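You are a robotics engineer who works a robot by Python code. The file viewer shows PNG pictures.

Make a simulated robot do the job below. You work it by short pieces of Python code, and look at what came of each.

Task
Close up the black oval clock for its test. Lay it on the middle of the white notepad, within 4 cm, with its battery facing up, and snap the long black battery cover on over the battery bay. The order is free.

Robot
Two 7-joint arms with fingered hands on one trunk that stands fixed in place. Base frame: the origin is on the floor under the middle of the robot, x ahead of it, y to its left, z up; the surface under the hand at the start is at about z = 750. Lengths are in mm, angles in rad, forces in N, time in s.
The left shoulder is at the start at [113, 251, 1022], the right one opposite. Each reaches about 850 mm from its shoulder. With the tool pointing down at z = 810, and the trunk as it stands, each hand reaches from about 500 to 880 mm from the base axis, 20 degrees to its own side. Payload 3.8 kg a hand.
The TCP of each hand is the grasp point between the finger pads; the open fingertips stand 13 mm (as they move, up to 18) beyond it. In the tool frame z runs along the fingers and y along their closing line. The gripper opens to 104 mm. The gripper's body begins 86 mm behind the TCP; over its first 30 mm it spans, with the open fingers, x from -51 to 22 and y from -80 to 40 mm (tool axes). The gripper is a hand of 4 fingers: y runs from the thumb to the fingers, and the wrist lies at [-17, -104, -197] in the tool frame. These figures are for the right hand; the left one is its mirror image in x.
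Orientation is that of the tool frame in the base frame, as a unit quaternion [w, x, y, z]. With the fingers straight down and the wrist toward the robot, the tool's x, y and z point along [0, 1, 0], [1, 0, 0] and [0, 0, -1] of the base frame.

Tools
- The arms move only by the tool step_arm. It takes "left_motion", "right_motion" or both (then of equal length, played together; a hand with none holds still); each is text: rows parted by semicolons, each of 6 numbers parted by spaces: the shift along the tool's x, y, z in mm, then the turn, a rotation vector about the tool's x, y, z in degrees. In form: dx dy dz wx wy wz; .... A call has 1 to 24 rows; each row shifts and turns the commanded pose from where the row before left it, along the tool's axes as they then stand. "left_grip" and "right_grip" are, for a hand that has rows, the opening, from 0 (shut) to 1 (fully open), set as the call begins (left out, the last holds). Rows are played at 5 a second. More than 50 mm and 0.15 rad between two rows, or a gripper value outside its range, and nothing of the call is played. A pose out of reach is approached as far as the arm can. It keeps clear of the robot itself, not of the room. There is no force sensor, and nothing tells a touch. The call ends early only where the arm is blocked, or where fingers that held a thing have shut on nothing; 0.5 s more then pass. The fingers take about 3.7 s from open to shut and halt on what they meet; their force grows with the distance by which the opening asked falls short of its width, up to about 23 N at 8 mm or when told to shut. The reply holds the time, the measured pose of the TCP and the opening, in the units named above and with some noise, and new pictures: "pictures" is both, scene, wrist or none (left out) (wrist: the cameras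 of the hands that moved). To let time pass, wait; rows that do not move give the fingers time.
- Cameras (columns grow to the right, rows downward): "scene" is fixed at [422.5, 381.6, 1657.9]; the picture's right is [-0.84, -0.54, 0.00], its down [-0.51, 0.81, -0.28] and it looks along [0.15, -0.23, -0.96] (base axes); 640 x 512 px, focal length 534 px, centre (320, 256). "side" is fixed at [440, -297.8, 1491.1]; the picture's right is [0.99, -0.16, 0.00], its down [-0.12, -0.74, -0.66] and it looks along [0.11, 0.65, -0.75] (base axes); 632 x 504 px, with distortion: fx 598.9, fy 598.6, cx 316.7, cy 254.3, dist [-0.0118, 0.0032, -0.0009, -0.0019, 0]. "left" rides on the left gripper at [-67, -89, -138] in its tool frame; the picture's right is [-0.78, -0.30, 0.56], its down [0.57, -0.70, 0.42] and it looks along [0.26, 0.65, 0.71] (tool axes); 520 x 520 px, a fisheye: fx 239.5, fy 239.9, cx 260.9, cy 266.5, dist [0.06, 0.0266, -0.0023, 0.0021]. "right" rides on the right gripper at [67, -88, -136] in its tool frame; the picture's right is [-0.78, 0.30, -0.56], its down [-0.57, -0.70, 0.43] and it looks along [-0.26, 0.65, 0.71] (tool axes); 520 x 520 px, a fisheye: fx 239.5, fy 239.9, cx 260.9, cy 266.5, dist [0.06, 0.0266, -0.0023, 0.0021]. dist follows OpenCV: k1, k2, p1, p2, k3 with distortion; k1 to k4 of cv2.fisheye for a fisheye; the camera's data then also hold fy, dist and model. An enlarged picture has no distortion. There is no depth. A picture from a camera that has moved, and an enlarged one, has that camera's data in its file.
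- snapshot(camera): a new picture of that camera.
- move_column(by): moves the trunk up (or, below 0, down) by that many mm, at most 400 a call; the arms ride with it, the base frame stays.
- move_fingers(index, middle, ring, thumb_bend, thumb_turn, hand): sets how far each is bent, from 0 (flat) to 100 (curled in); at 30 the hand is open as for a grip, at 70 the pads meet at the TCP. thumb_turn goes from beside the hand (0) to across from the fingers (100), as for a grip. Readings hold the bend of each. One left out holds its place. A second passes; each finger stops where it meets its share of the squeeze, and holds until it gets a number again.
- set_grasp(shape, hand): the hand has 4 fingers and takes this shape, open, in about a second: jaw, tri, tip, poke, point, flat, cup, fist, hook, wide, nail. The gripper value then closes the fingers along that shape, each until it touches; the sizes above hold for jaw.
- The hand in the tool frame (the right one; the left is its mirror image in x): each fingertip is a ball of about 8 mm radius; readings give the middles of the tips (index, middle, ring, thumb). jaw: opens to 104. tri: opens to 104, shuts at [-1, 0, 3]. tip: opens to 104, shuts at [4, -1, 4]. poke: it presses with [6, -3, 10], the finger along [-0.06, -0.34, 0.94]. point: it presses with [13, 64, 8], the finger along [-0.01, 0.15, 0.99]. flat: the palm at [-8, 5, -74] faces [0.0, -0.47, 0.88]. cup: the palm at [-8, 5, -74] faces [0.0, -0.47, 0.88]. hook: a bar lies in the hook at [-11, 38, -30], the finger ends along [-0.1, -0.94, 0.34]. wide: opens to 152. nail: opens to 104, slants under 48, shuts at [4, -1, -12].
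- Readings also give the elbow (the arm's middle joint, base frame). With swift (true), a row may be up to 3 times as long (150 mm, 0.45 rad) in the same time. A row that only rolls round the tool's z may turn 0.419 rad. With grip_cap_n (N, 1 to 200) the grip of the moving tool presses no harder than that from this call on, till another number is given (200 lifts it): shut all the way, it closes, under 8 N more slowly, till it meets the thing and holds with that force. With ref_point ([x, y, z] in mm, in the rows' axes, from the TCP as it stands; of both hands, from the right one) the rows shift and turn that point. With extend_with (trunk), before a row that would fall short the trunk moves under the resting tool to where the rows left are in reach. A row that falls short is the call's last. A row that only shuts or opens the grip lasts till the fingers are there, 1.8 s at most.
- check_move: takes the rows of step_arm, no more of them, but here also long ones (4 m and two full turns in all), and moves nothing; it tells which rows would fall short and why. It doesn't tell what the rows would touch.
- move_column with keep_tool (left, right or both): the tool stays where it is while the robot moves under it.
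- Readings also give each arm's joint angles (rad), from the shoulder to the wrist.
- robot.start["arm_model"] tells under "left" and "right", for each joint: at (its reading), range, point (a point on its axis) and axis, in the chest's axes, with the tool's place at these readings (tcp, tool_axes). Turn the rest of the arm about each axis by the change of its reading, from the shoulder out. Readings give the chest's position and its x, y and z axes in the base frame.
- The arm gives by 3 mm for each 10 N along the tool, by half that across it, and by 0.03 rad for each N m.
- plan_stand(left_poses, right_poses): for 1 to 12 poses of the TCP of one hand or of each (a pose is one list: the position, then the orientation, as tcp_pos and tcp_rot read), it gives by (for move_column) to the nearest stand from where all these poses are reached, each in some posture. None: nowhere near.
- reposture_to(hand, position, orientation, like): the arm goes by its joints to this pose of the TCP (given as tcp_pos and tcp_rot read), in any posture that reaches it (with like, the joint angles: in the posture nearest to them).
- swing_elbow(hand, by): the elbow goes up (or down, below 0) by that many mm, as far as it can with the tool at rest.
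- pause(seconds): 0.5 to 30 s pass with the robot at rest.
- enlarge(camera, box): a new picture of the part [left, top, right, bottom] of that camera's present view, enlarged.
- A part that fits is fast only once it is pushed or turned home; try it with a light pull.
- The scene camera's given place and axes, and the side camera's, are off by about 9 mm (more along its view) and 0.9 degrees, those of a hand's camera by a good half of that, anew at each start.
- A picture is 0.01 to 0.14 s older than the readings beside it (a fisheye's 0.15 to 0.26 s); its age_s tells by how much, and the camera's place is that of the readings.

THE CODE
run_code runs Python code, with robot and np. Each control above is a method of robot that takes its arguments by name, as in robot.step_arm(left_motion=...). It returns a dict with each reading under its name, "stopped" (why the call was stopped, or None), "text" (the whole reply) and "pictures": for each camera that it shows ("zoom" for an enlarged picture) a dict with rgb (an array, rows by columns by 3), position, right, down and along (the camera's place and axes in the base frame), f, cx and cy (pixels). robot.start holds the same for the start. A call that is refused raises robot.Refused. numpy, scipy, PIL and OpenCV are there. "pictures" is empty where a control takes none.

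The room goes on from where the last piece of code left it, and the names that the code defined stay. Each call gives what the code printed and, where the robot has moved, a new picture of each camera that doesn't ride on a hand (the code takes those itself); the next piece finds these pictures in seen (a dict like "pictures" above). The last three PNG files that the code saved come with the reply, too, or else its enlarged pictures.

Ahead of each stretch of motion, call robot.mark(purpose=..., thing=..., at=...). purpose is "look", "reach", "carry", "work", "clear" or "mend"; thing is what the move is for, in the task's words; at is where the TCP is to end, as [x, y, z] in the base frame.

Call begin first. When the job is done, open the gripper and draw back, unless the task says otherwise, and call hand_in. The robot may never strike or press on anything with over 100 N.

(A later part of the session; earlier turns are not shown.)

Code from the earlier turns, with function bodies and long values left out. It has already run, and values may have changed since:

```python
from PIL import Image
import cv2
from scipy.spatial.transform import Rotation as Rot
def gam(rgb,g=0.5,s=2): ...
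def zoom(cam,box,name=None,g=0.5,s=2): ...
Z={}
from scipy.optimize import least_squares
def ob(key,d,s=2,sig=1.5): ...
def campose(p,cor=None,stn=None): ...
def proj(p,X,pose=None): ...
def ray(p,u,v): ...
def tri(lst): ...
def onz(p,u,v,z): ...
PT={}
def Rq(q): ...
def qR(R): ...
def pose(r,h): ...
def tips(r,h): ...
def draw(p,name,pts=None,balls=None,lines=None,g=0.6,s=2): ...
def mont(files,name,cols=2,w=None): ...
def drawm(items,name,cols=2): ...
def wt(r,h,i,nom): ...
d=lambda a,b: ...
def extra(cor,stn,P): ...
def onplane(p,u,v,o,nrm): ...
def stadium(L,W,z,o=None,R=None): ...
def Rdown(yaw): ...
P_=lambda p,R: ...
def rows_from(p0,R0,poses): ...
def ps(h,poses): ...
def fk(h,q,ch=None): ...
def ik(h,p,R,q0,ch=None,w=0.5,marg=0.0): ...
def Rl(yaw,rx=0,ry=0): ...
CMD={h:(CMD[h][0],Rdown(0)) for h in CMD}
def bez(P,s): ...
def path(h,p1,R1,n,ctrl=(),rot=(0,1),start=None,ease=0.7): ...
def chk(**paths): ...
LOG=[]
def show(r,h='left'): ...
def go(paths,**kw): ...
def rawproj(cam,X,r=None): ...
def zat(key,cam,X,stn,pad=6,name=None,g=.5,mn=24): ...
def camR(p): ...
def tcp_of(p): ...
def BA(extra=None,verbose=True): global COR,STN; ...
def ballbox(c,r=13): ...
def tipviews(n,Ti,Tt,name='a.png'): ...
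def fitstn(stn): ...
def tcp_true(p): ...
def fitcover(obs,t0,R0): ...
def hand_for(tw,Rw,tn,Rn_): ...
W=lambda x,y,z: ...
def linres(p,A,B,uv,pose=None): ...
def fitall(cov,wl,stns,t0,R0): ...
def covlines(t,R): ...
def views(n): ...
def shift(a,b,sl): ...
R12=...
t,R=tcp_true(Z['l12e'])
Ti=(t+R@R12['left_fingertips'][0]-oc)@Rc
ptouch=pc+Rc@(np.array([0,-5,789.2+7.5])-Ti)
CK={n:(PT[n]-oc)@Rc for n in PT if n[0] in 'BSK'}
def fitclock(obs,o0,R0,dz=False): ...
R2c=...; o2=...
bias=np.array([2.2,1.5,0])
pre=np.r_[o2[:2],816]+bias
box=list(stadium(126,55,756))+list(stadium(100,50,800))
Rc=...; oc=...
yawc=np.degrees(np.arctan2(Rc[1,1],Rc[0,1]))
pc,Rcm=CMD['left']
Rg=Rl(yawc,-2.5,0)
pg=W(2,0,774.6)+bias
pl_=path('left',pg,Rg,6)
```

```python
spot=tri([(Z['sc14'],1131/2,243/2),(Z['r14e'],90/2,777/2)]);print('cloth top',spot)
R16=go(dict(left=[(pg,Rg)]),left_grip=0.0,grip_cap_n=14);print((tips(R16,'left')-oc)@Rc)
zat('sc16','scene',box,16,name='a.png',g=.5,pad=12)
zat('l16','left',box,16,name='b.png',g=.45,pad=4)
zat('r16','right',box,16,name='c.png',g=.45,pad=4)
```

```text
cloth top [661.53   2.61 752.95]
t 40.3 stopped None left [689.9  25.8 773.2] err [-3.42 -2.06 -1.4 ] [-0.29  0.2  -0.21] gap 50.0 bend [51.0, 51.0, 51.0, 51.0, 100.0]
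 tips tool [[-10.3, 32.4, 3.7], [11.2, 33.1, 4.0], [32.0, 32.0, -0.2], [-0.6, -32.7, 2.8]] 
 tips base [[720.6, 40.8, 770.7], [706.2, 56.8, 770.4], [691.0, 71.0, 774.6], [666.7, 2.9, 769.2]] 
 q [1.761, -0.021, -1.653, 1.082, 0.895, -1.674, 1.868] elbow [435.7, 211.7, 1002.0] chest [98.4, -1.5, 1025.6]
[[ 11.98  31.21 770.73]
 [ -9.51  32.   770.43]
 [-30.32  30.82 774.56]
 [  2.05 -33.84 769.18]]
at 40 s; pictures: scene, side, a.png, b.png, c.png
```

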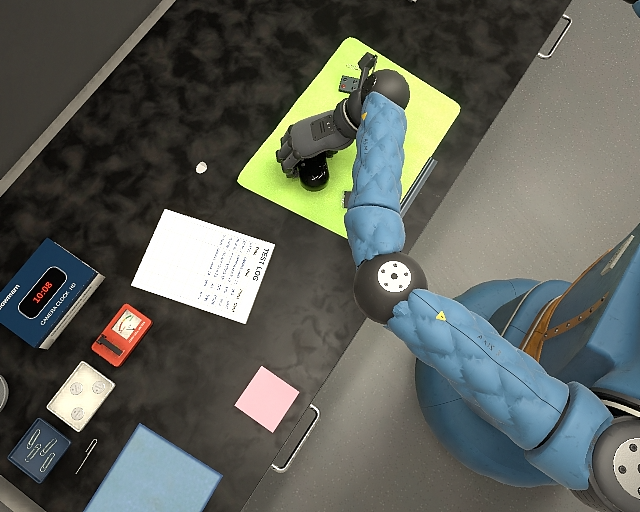

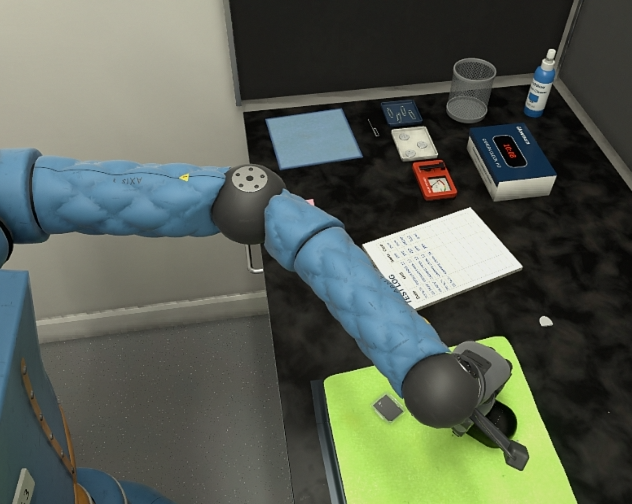

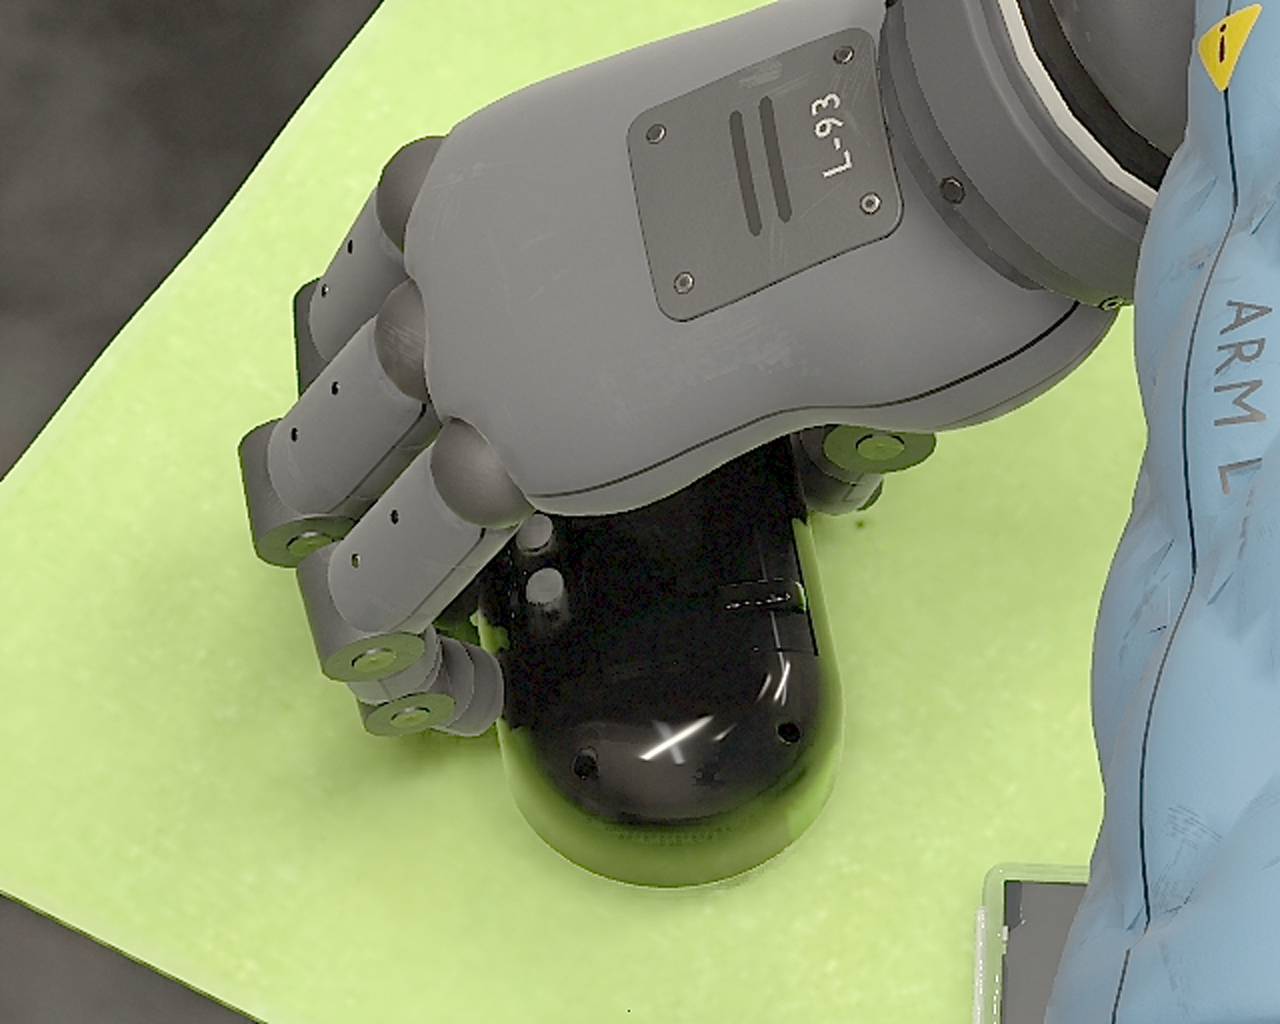

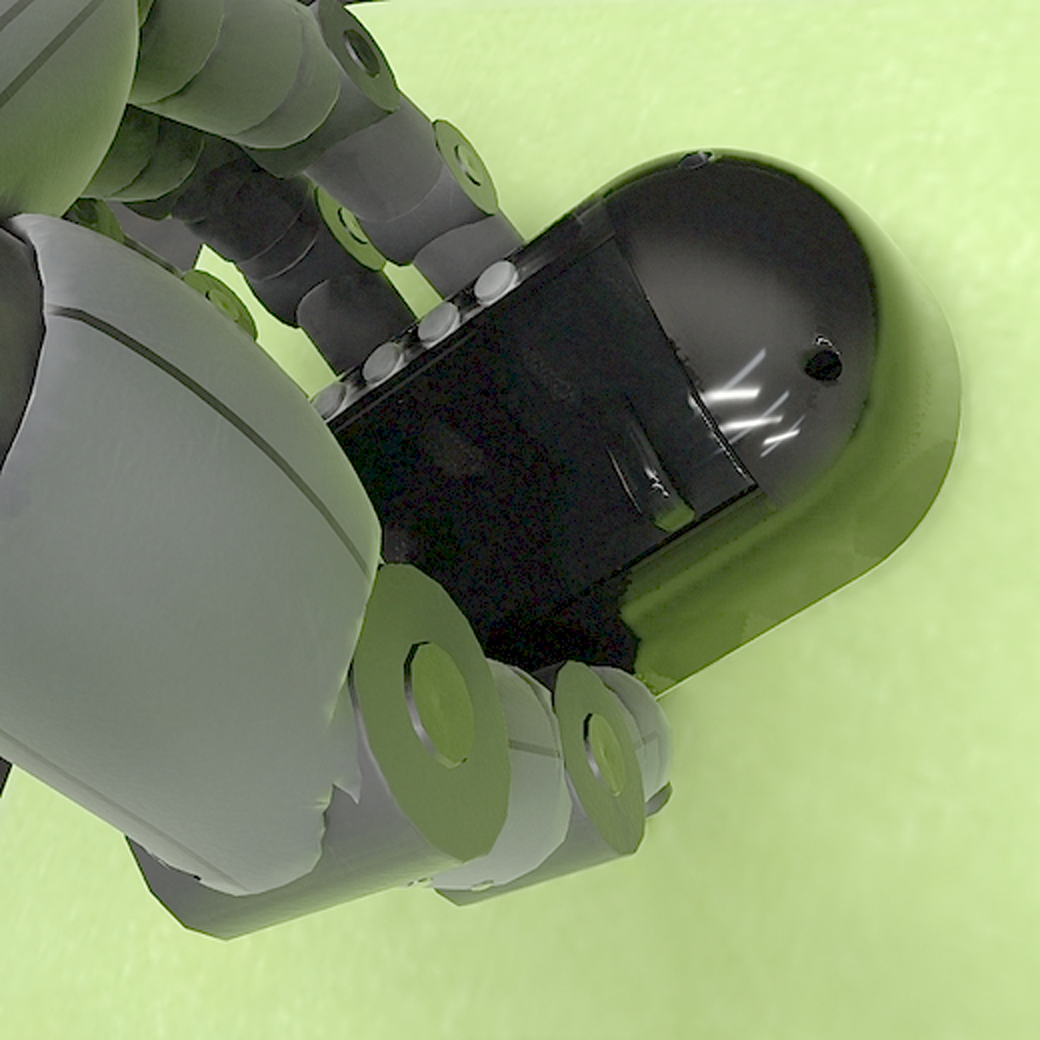

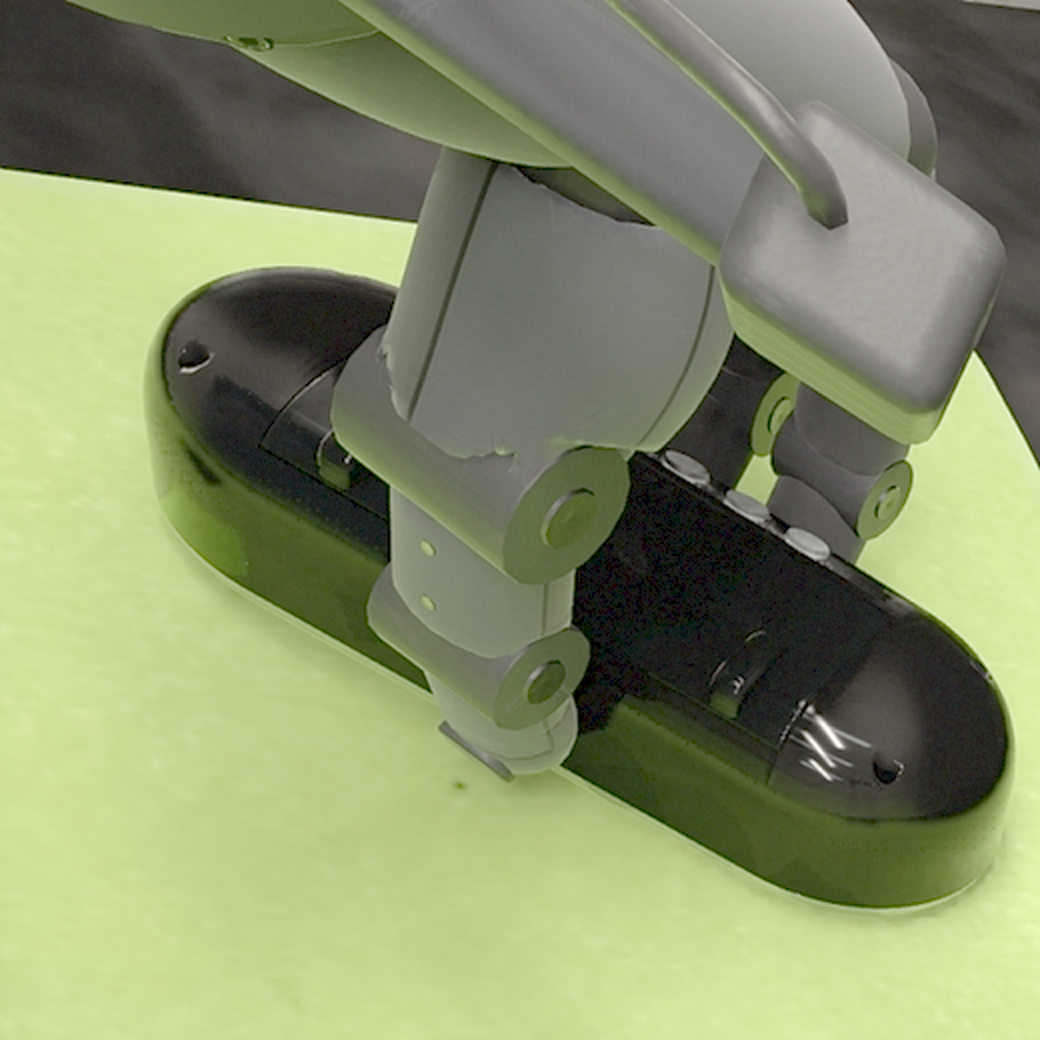

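```python
NC=np.mean([PT[n] for n in('N1','N2','N3','N4')],0)
v=PT['N1']-PT['N2']+PT['N4']-PT['N3'];yawn=np.degrees(np.arctan2(v[1],v[0]));print(NC,yawn)
D=Rot.from_rotvec([0,0,np.radians(yawn-yawc)]).as_matrix()
pplace=NC+D@(pg-np.r_[oc[:2],753.0]);Rplace=D@Rg;print(pplace)
pl_=path('left',pplace+[0,0,7],Rplace,15,ctrl=[pg+[0,0,50],pplace+[0,-10,50]],rot=(.12,1),ease=.85)
if chk(left=pl_):
    robot.mark(purpose='carry',thing='black oval clock',at=pplace.round(0).tolist())
    R17=go(dict(left=pl_))
    oc1,Rc1=oc,Rc
    oc,Rc=np.r_[NC[:2],4.9+7],D@Rc
    box=list(stadium(126,55,756))+list(stadium(100,50,800))
    zat('sd17','side',box,17,name='a.png',g=.5,pad=12)
    zat('l17','left',box,17,name='b.png',g=.45,pad=4)
    zat('r17','right',box,17,name='c.png',g=.45,pad=4)
```

```text
[732.89 296.86 757.88] 15.315465301245393
[736.07 295.2  779.48]
left 15 max 35.9 0.069
every row is in reach
left fingertips at the last pose, as now bent (base frame): [[768.0, 293.0, 783.0], [763.0, 313.0, 783.0], [756.0, 333.0, 787.0], [701.0, 285.0, 781.0]]
t 44.4 stopped None left [733.6 292.  785.6] err [-2.47 -3.2  -0.88] [ 0.13  0.23 -0.36] gap 49.6 bend [51.0, 51.0, 51.0, 51.0, 100.0]
 tips tool [[-10.3, 32.4, 3.7], [11.2, 33.1, 4.0], [32.0, 32.0, -0.2], [-0.6, -32.7, 2.8]] 
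 tips base [[767.7, 290.5, 783.2], [762.8, 311.4, 783.0], [756.2, 331.2, 787.2], [702.3, 283.0, 781.5]] 
 q [1.805, 0.744, -1.663, 1.443, 0.946, -1.112, 1.145] elbow [372.5, 446.2, 1016.8] chest [100.5, 0.4, 1024.9]
at 44 s; pictures: scene, side, a.png, b.png, c.png
```

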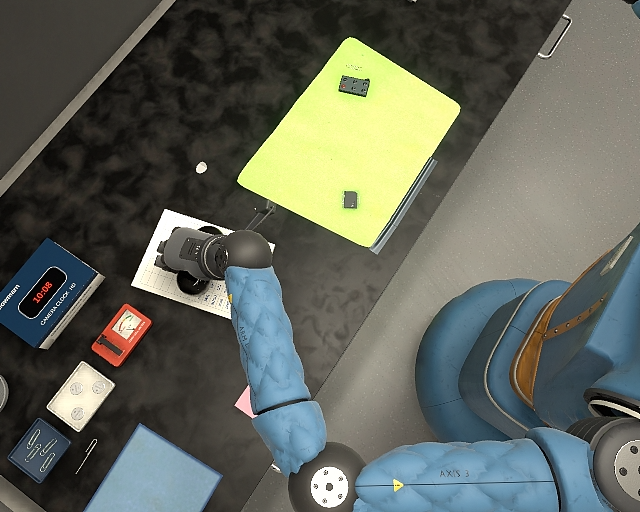

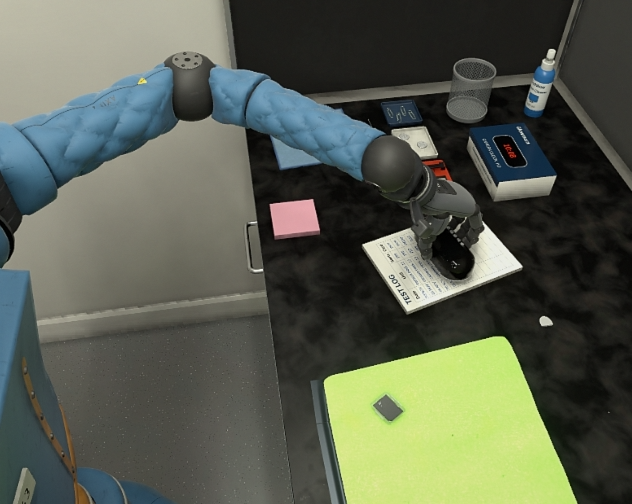

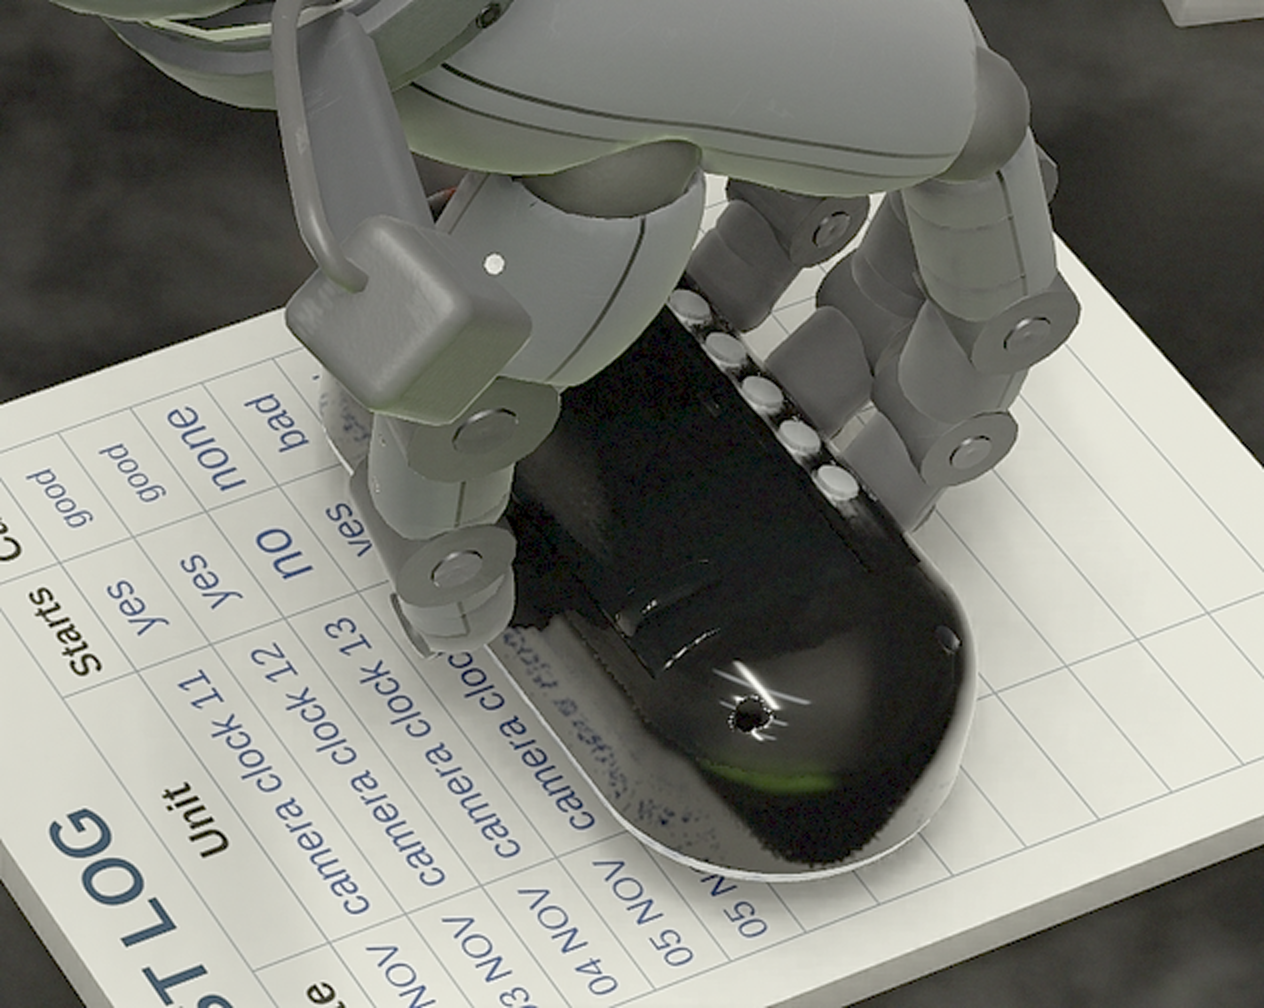

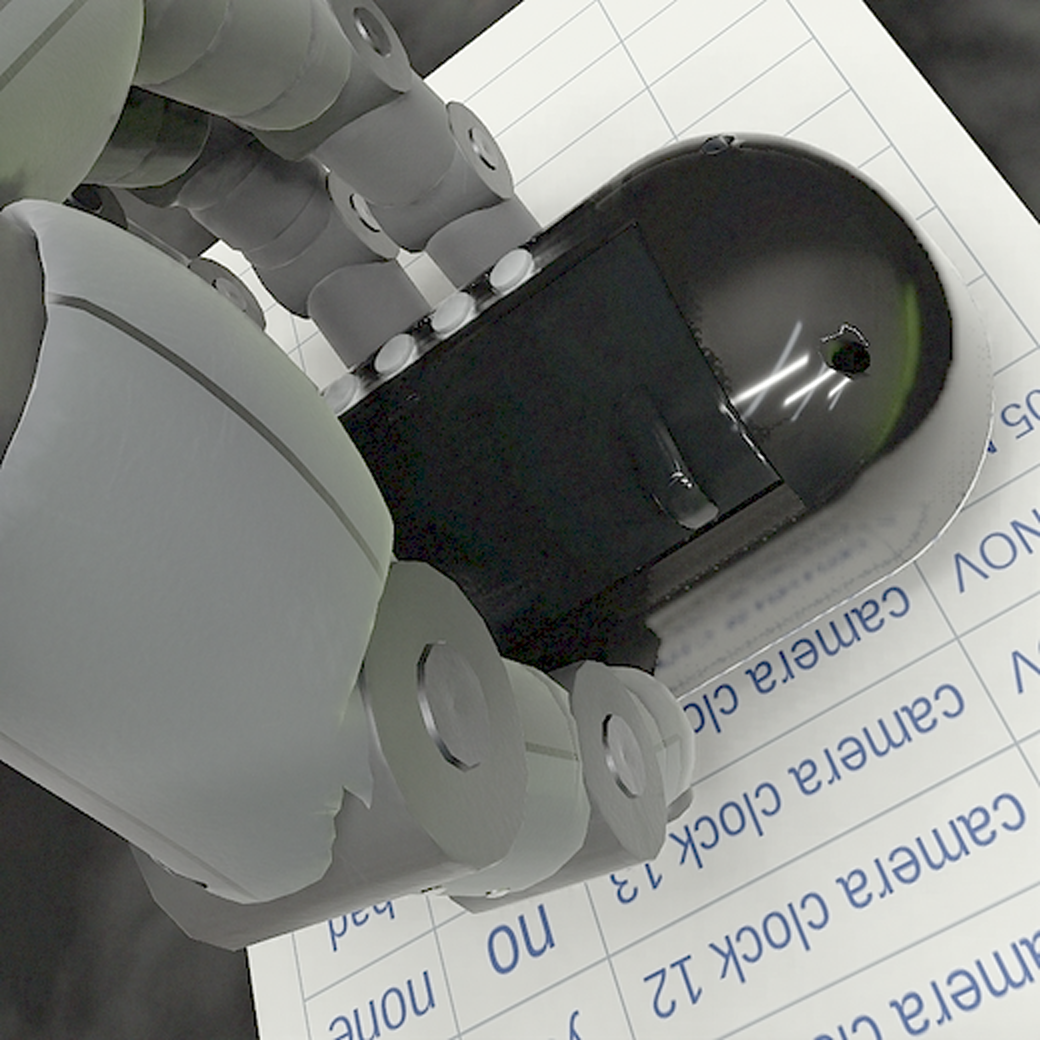

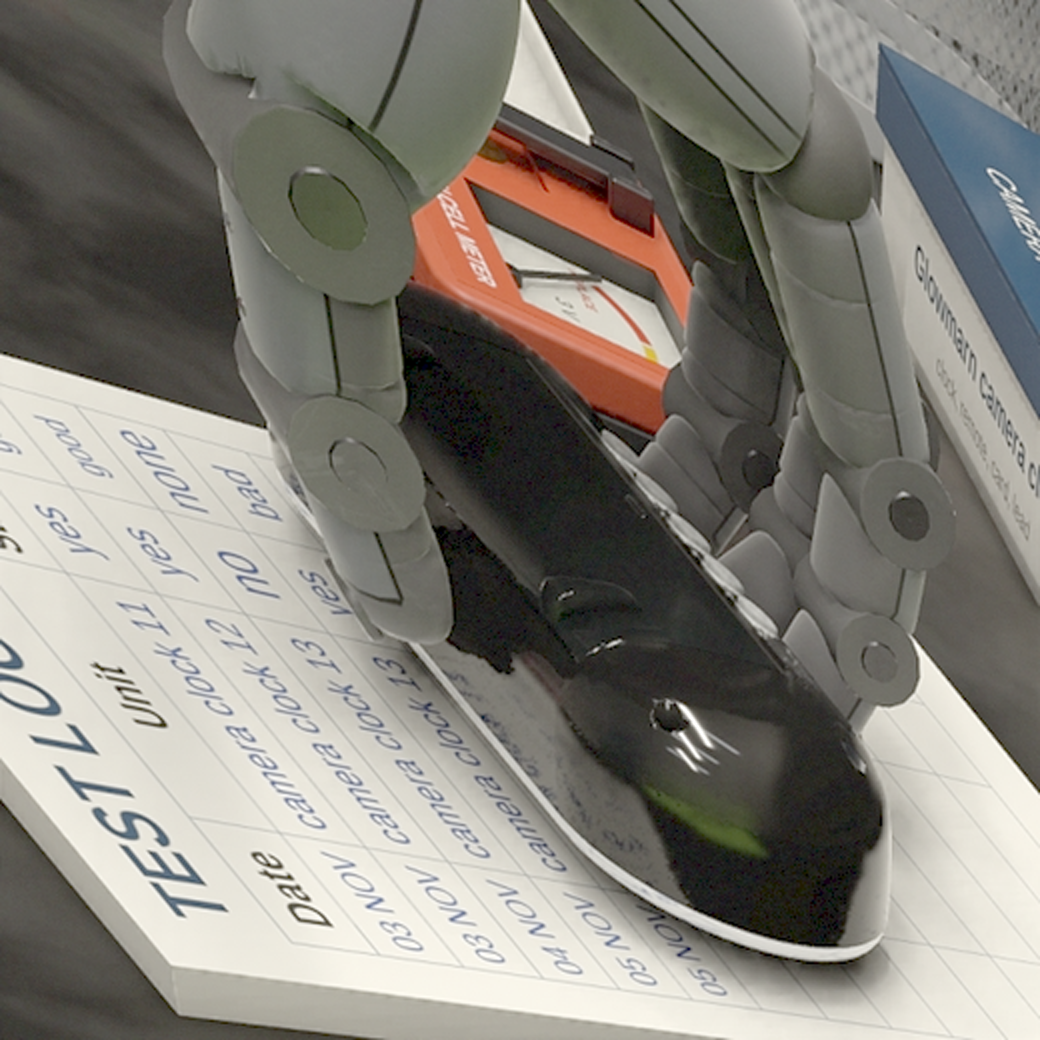

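```python
o3,R3c=fitclock(dict(sd17=dict(B1=(690,303),B2=(726,347),B3=(762,391),B4=(800,436),B5=(838,481),S4=(750,714),S3=(948,638)),l17=dict(S3=(716,145),S4=(848,354),B5=(512,268),B4=(453,311)),r17=dict(S4=(669,714))),oc,Rc,dz=True)
drop=float(np.clip(o3[2]-4.9+0.5,5,10));print(drop)
pc,Rcm=CMD['left']
pd=pc+[0,1,-drop]
go(dict(left=path('left',pd,Rcm,3)))
pend=np.array([610,345,905.])
robot.mark(purpose='clear',thing='black oval clock',at=pend.tolist())
go(dict(left=[(pd,Rcm)]),left_grip=0.72)
pl_=path('left',pend,Rl(10),10,ctrl=[pd+[0,0,70],pd+[-10,5,115]])
if LOG[-1]['left_finger_gap']>65 and chk(left=pl_):
    R18=go(dict(left=pl_),left_grip=1.0)
oc=np.r_[o3[:2],4.9]
box=list(stadium(126,55,753))+list(stadium(100,50,790))
zat('sd18','side',box,18,name='a.png',g=.5,pad=6)
zat('l18','left',box,18,name='b.png',g=.45,pad=2)
zat('r18','right',box,18,name='c.png',g=.45,pad=1)
```

```text
clock [732.95 294.02  13.79] -74.01596253024469 [ 0.2  0.7  0.3  0.4  0.6  0.3  0.5  0.   0.5  0.   0.9  1.   0.6  0.1  0.1  0.   0.5  0.4 -1.   0.9 -1.1  1.  -0.5 -1.   0. ]
9.391422058885071
t 45.2 stopped None left [734.9 293.1 779.4] err [-1.17 -3.1   2.31] [ 0.13  0.23 -0.36] gap 49.5 bend [51.0, 51.0, 51.0, 51.0, 100.0]
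 tips tool [[-10.3, 32.4, 3.7], [11.2, 33.1, 4.0], [32.0, 32.0, -0.2], [-0.6, -32.7, 2.8]] 
 tips base [[769.0, 291.6, 777.0], [764.1, 312.5, 776.8], [757.5, 332.3, 781.0], [703.6, 284.1, 775.3]] 
 q [1.791, 0.744, -1.663, 1.436, 0.935, -1.1, 1.148] elbow [371.0, 448.0, 1009.8] chest [100.1, 0.3, 1025.1]
t 46.6 stopped None left [733.3 294.3 775.7] err [-2.77 -1.9  -1.39] [ 0.06  0.14 -0.36] gap 75.0 bend [41.0, 41.0, 41.0, 41.0, 99.0]
 tips tool [[-10.8, 44.8, 4.3], [11.4, 45.0, 3.7], [33.4, 44.5, 0.3], [0.4, -45.9, 2.7]] 
 tips base [[779.5, 295.5, 773.2], [773.9, 317.0, 773.9], [767.6, 338.0, 777.3], [689.0, 282.9, 771.1]] 
 q [1.785, 0.744, -1.665, 1.438, 0.932, -1.096, 1.15] elbow [368.4, 448.6, 1011.9] chest [100.3, 0.4, 1025.0]
left 10 max 35.4 0.017
every row is in reach
left fingertips at the last pose, as now bent (base frame): [[654.0, 340.0, 900.0], [651.0, 362.0, 900.0], [647.0, 384.0, 904.0], [563.0, 336.0, 901.0]]
t 49.0 stopped None left [608.5 344.8 903.1] err [-1.5 -0.2 -1.9] [ 0.16  0.01 -0.34] gap 102.8 bend [32.0, 30.0, 30.0, 30.0, 98.0]
 tips tool [[-12.5, 55.2, 4.3], [10.9, 60.1, 4.9], [34.5, 59.4, 0.7], [0.0, -60.8, 1.0]] 
 tips base [[665.0, 341.7, 898.8], [665.9, 365.6, 898.2], [661.3, 388.8, 902.5], [548.6, 334.6, 902.1]] 
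 q [2.004, 1.143, -1.536, 1.929, 1.175, -1.358, 0.983] elbow [273.6, 533.9, 1052.8] chest [98.8, -0.9, 1024.6]
at 49 s; pictures: scene, side, a.png, b.png, c.png
```

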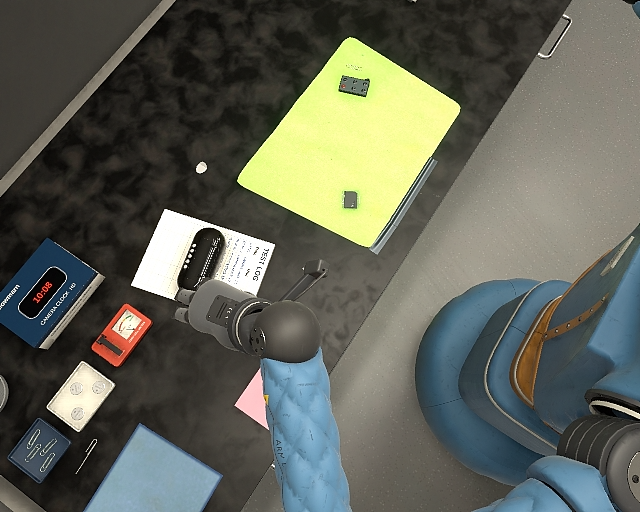

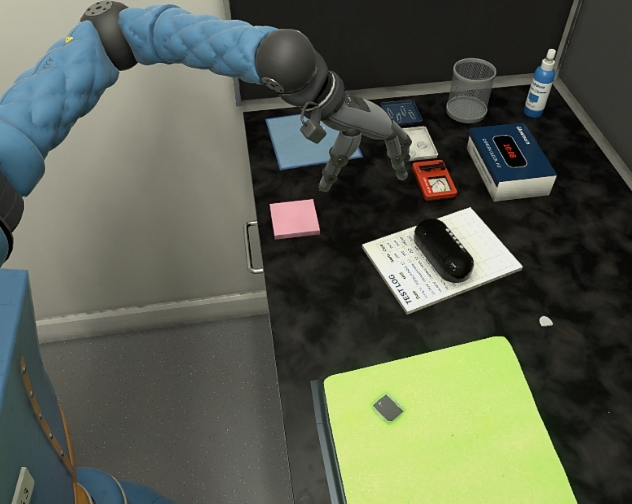

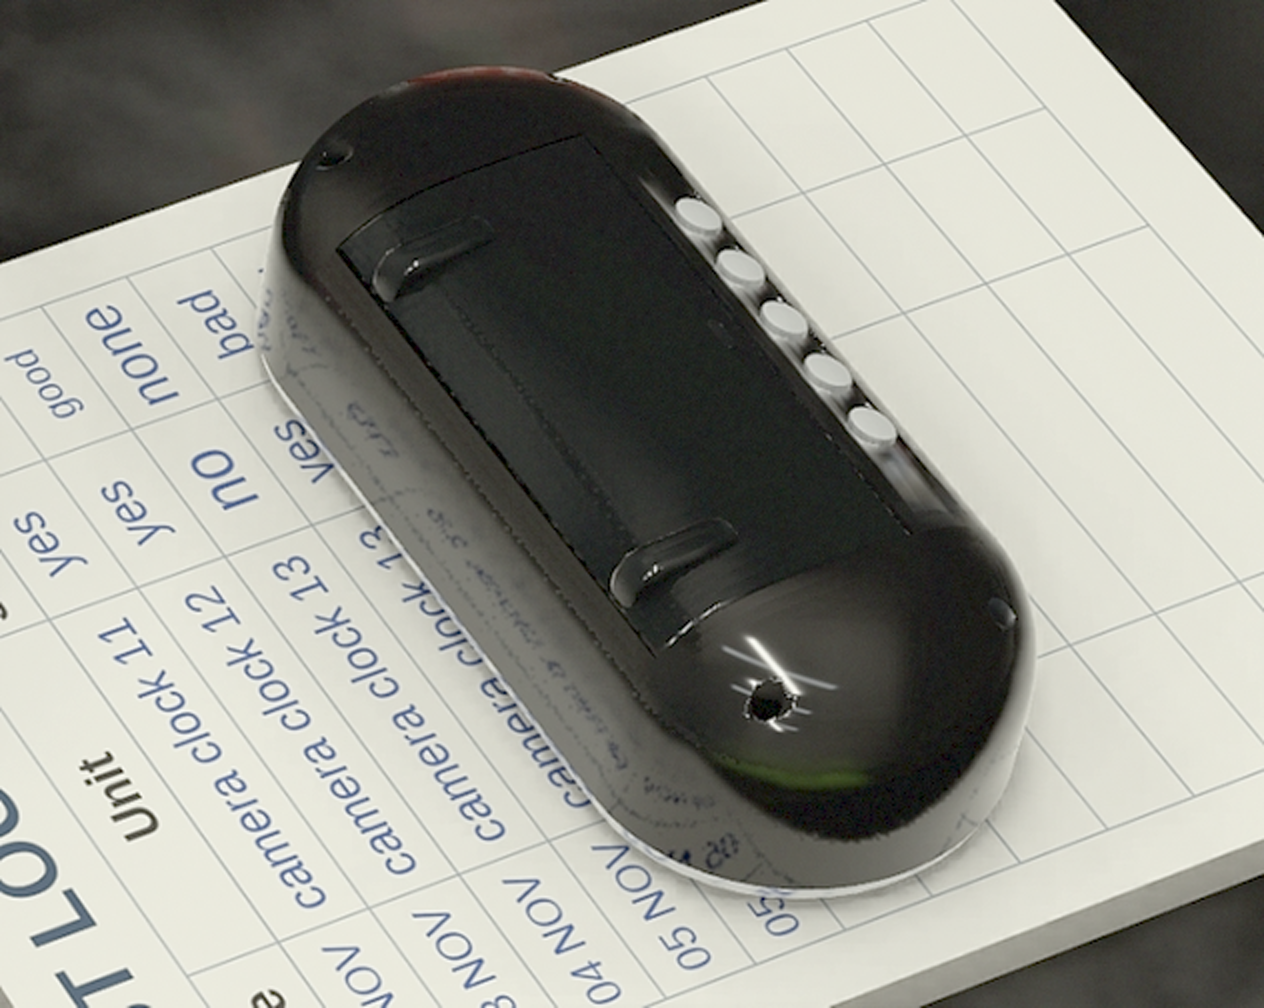

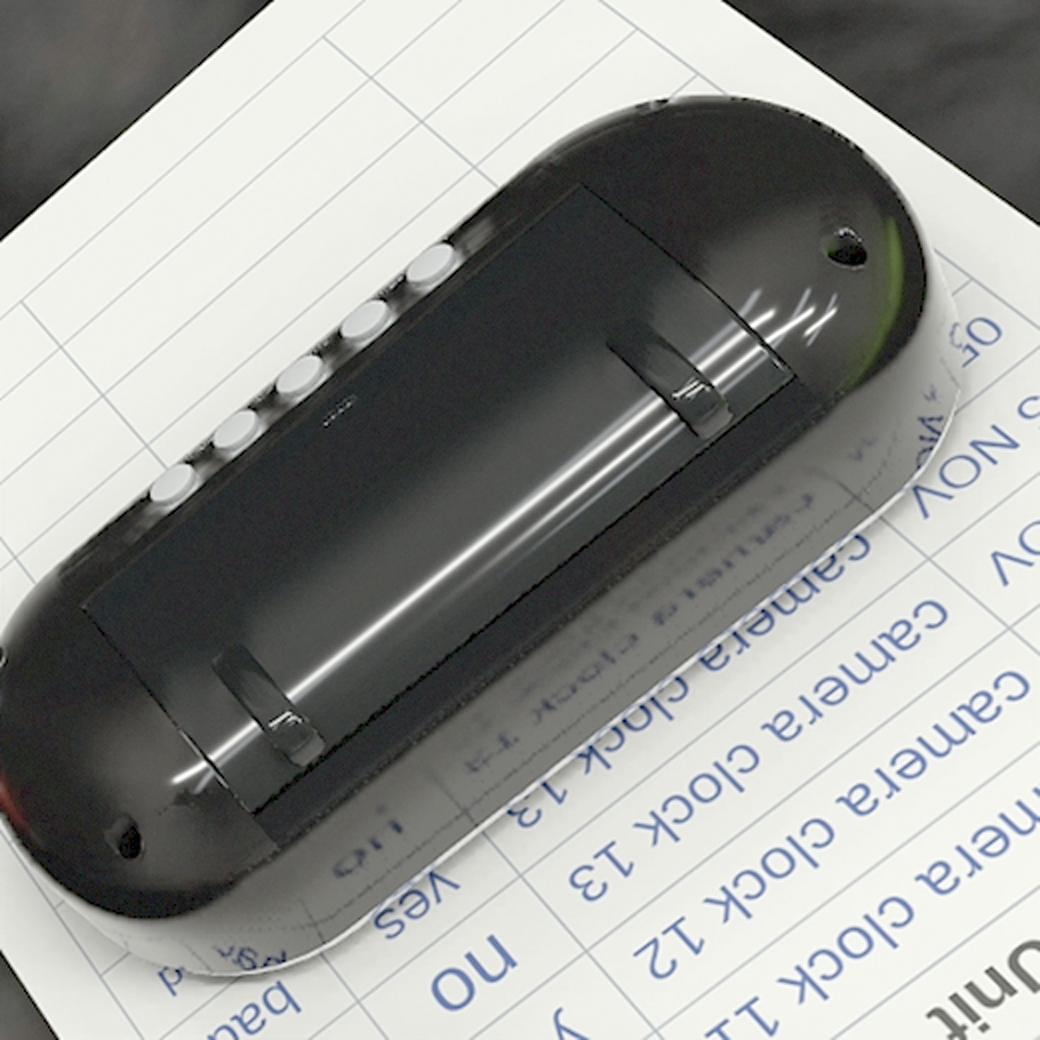

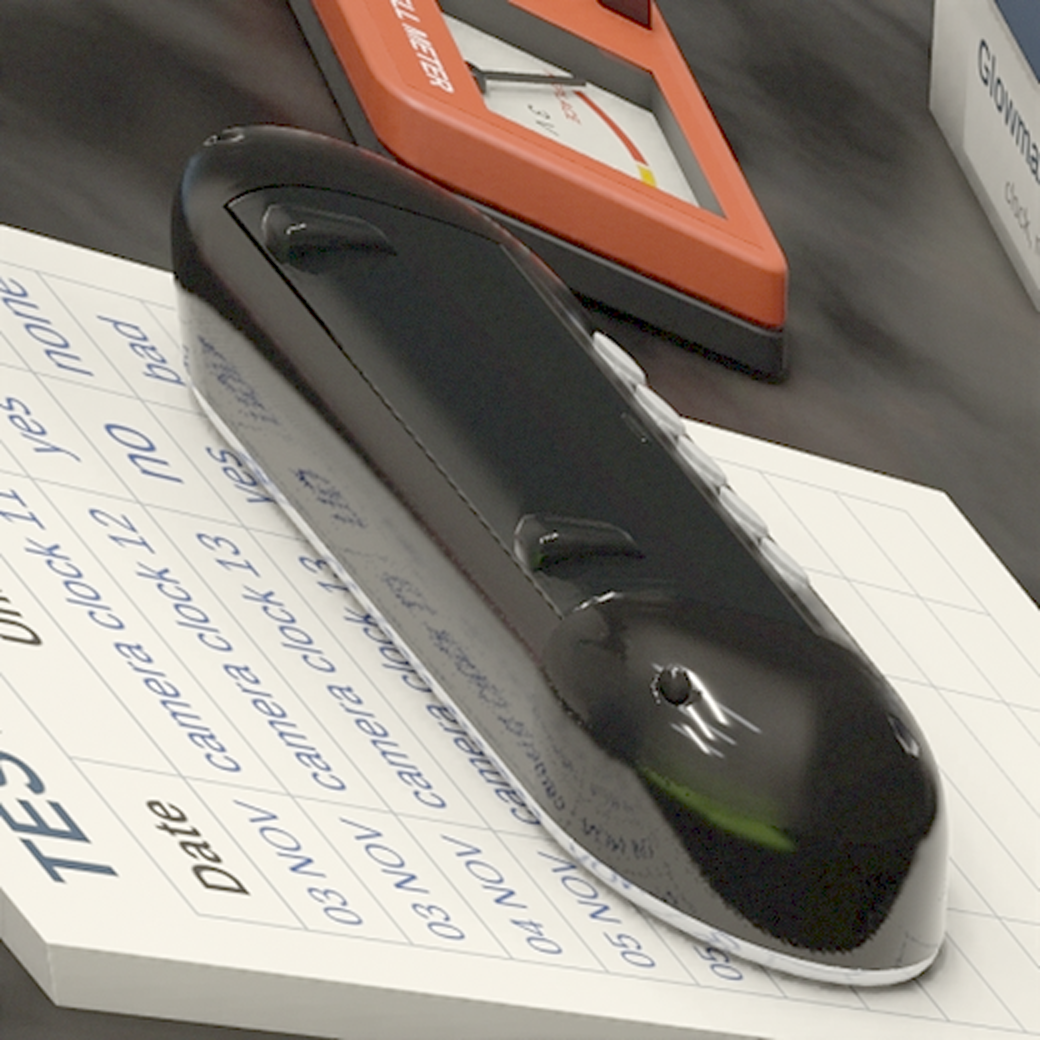

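```python
o4,R4c=fitclock(dict(sd18=dict(B1=(698,215),B2=(741,266),B3=(784,318),B4=(828,371),B5=(873,425),S4=(769,701),S2=(334,156)),l18=dict(S4=(845,248),S2=(124,837),B5=(432,263),B3=(300,376),B1=(172,485))),oc,Rc,dz=True)
print('off the middle',np.linalg.norm(o4[:2]-NC[:2]))
ims=[]
for c in('scene','side'):
    a=robot.start['pictures'][c]['rgb'];b=seen[c]['rgb']
    ga=cv2.cvtColor(a,cv2.COLOR_RGB2GRAY);gb=cv2.cvtColor(b,cv2.COLOR_RGB2GRAY)
    Image.fromarray(np.dstack([ga,gb,gb])).save(f'/tmp/{c}.bmp');ims.append(f'/tmp/{c}.bmp')
mont(ims,'a.png')
```

```text
clock [733.67 297.15   4.48] -74.48442964046515 [-0.5  0.9 -0.6  0.9 -0.6  0.8 -0.6  0.6 -0.8  0.4 -1.1  1.2 -0.6  0.9 -0.8 -0.4 -0.2 -0.1 -1.8 -1.1 -1.4 -1.5 -1.1 -1.6 -0. ]
off the middle 0.8395488013833102
at 49 s; pictures: a.png
```

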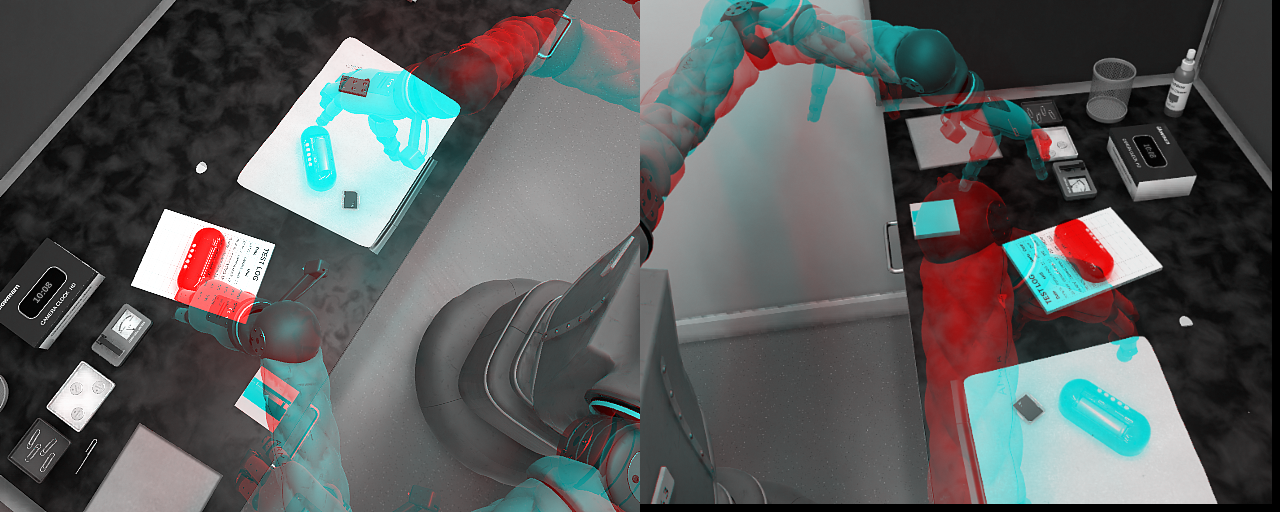

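Request:
hand_in()

```text
Handed in.
```

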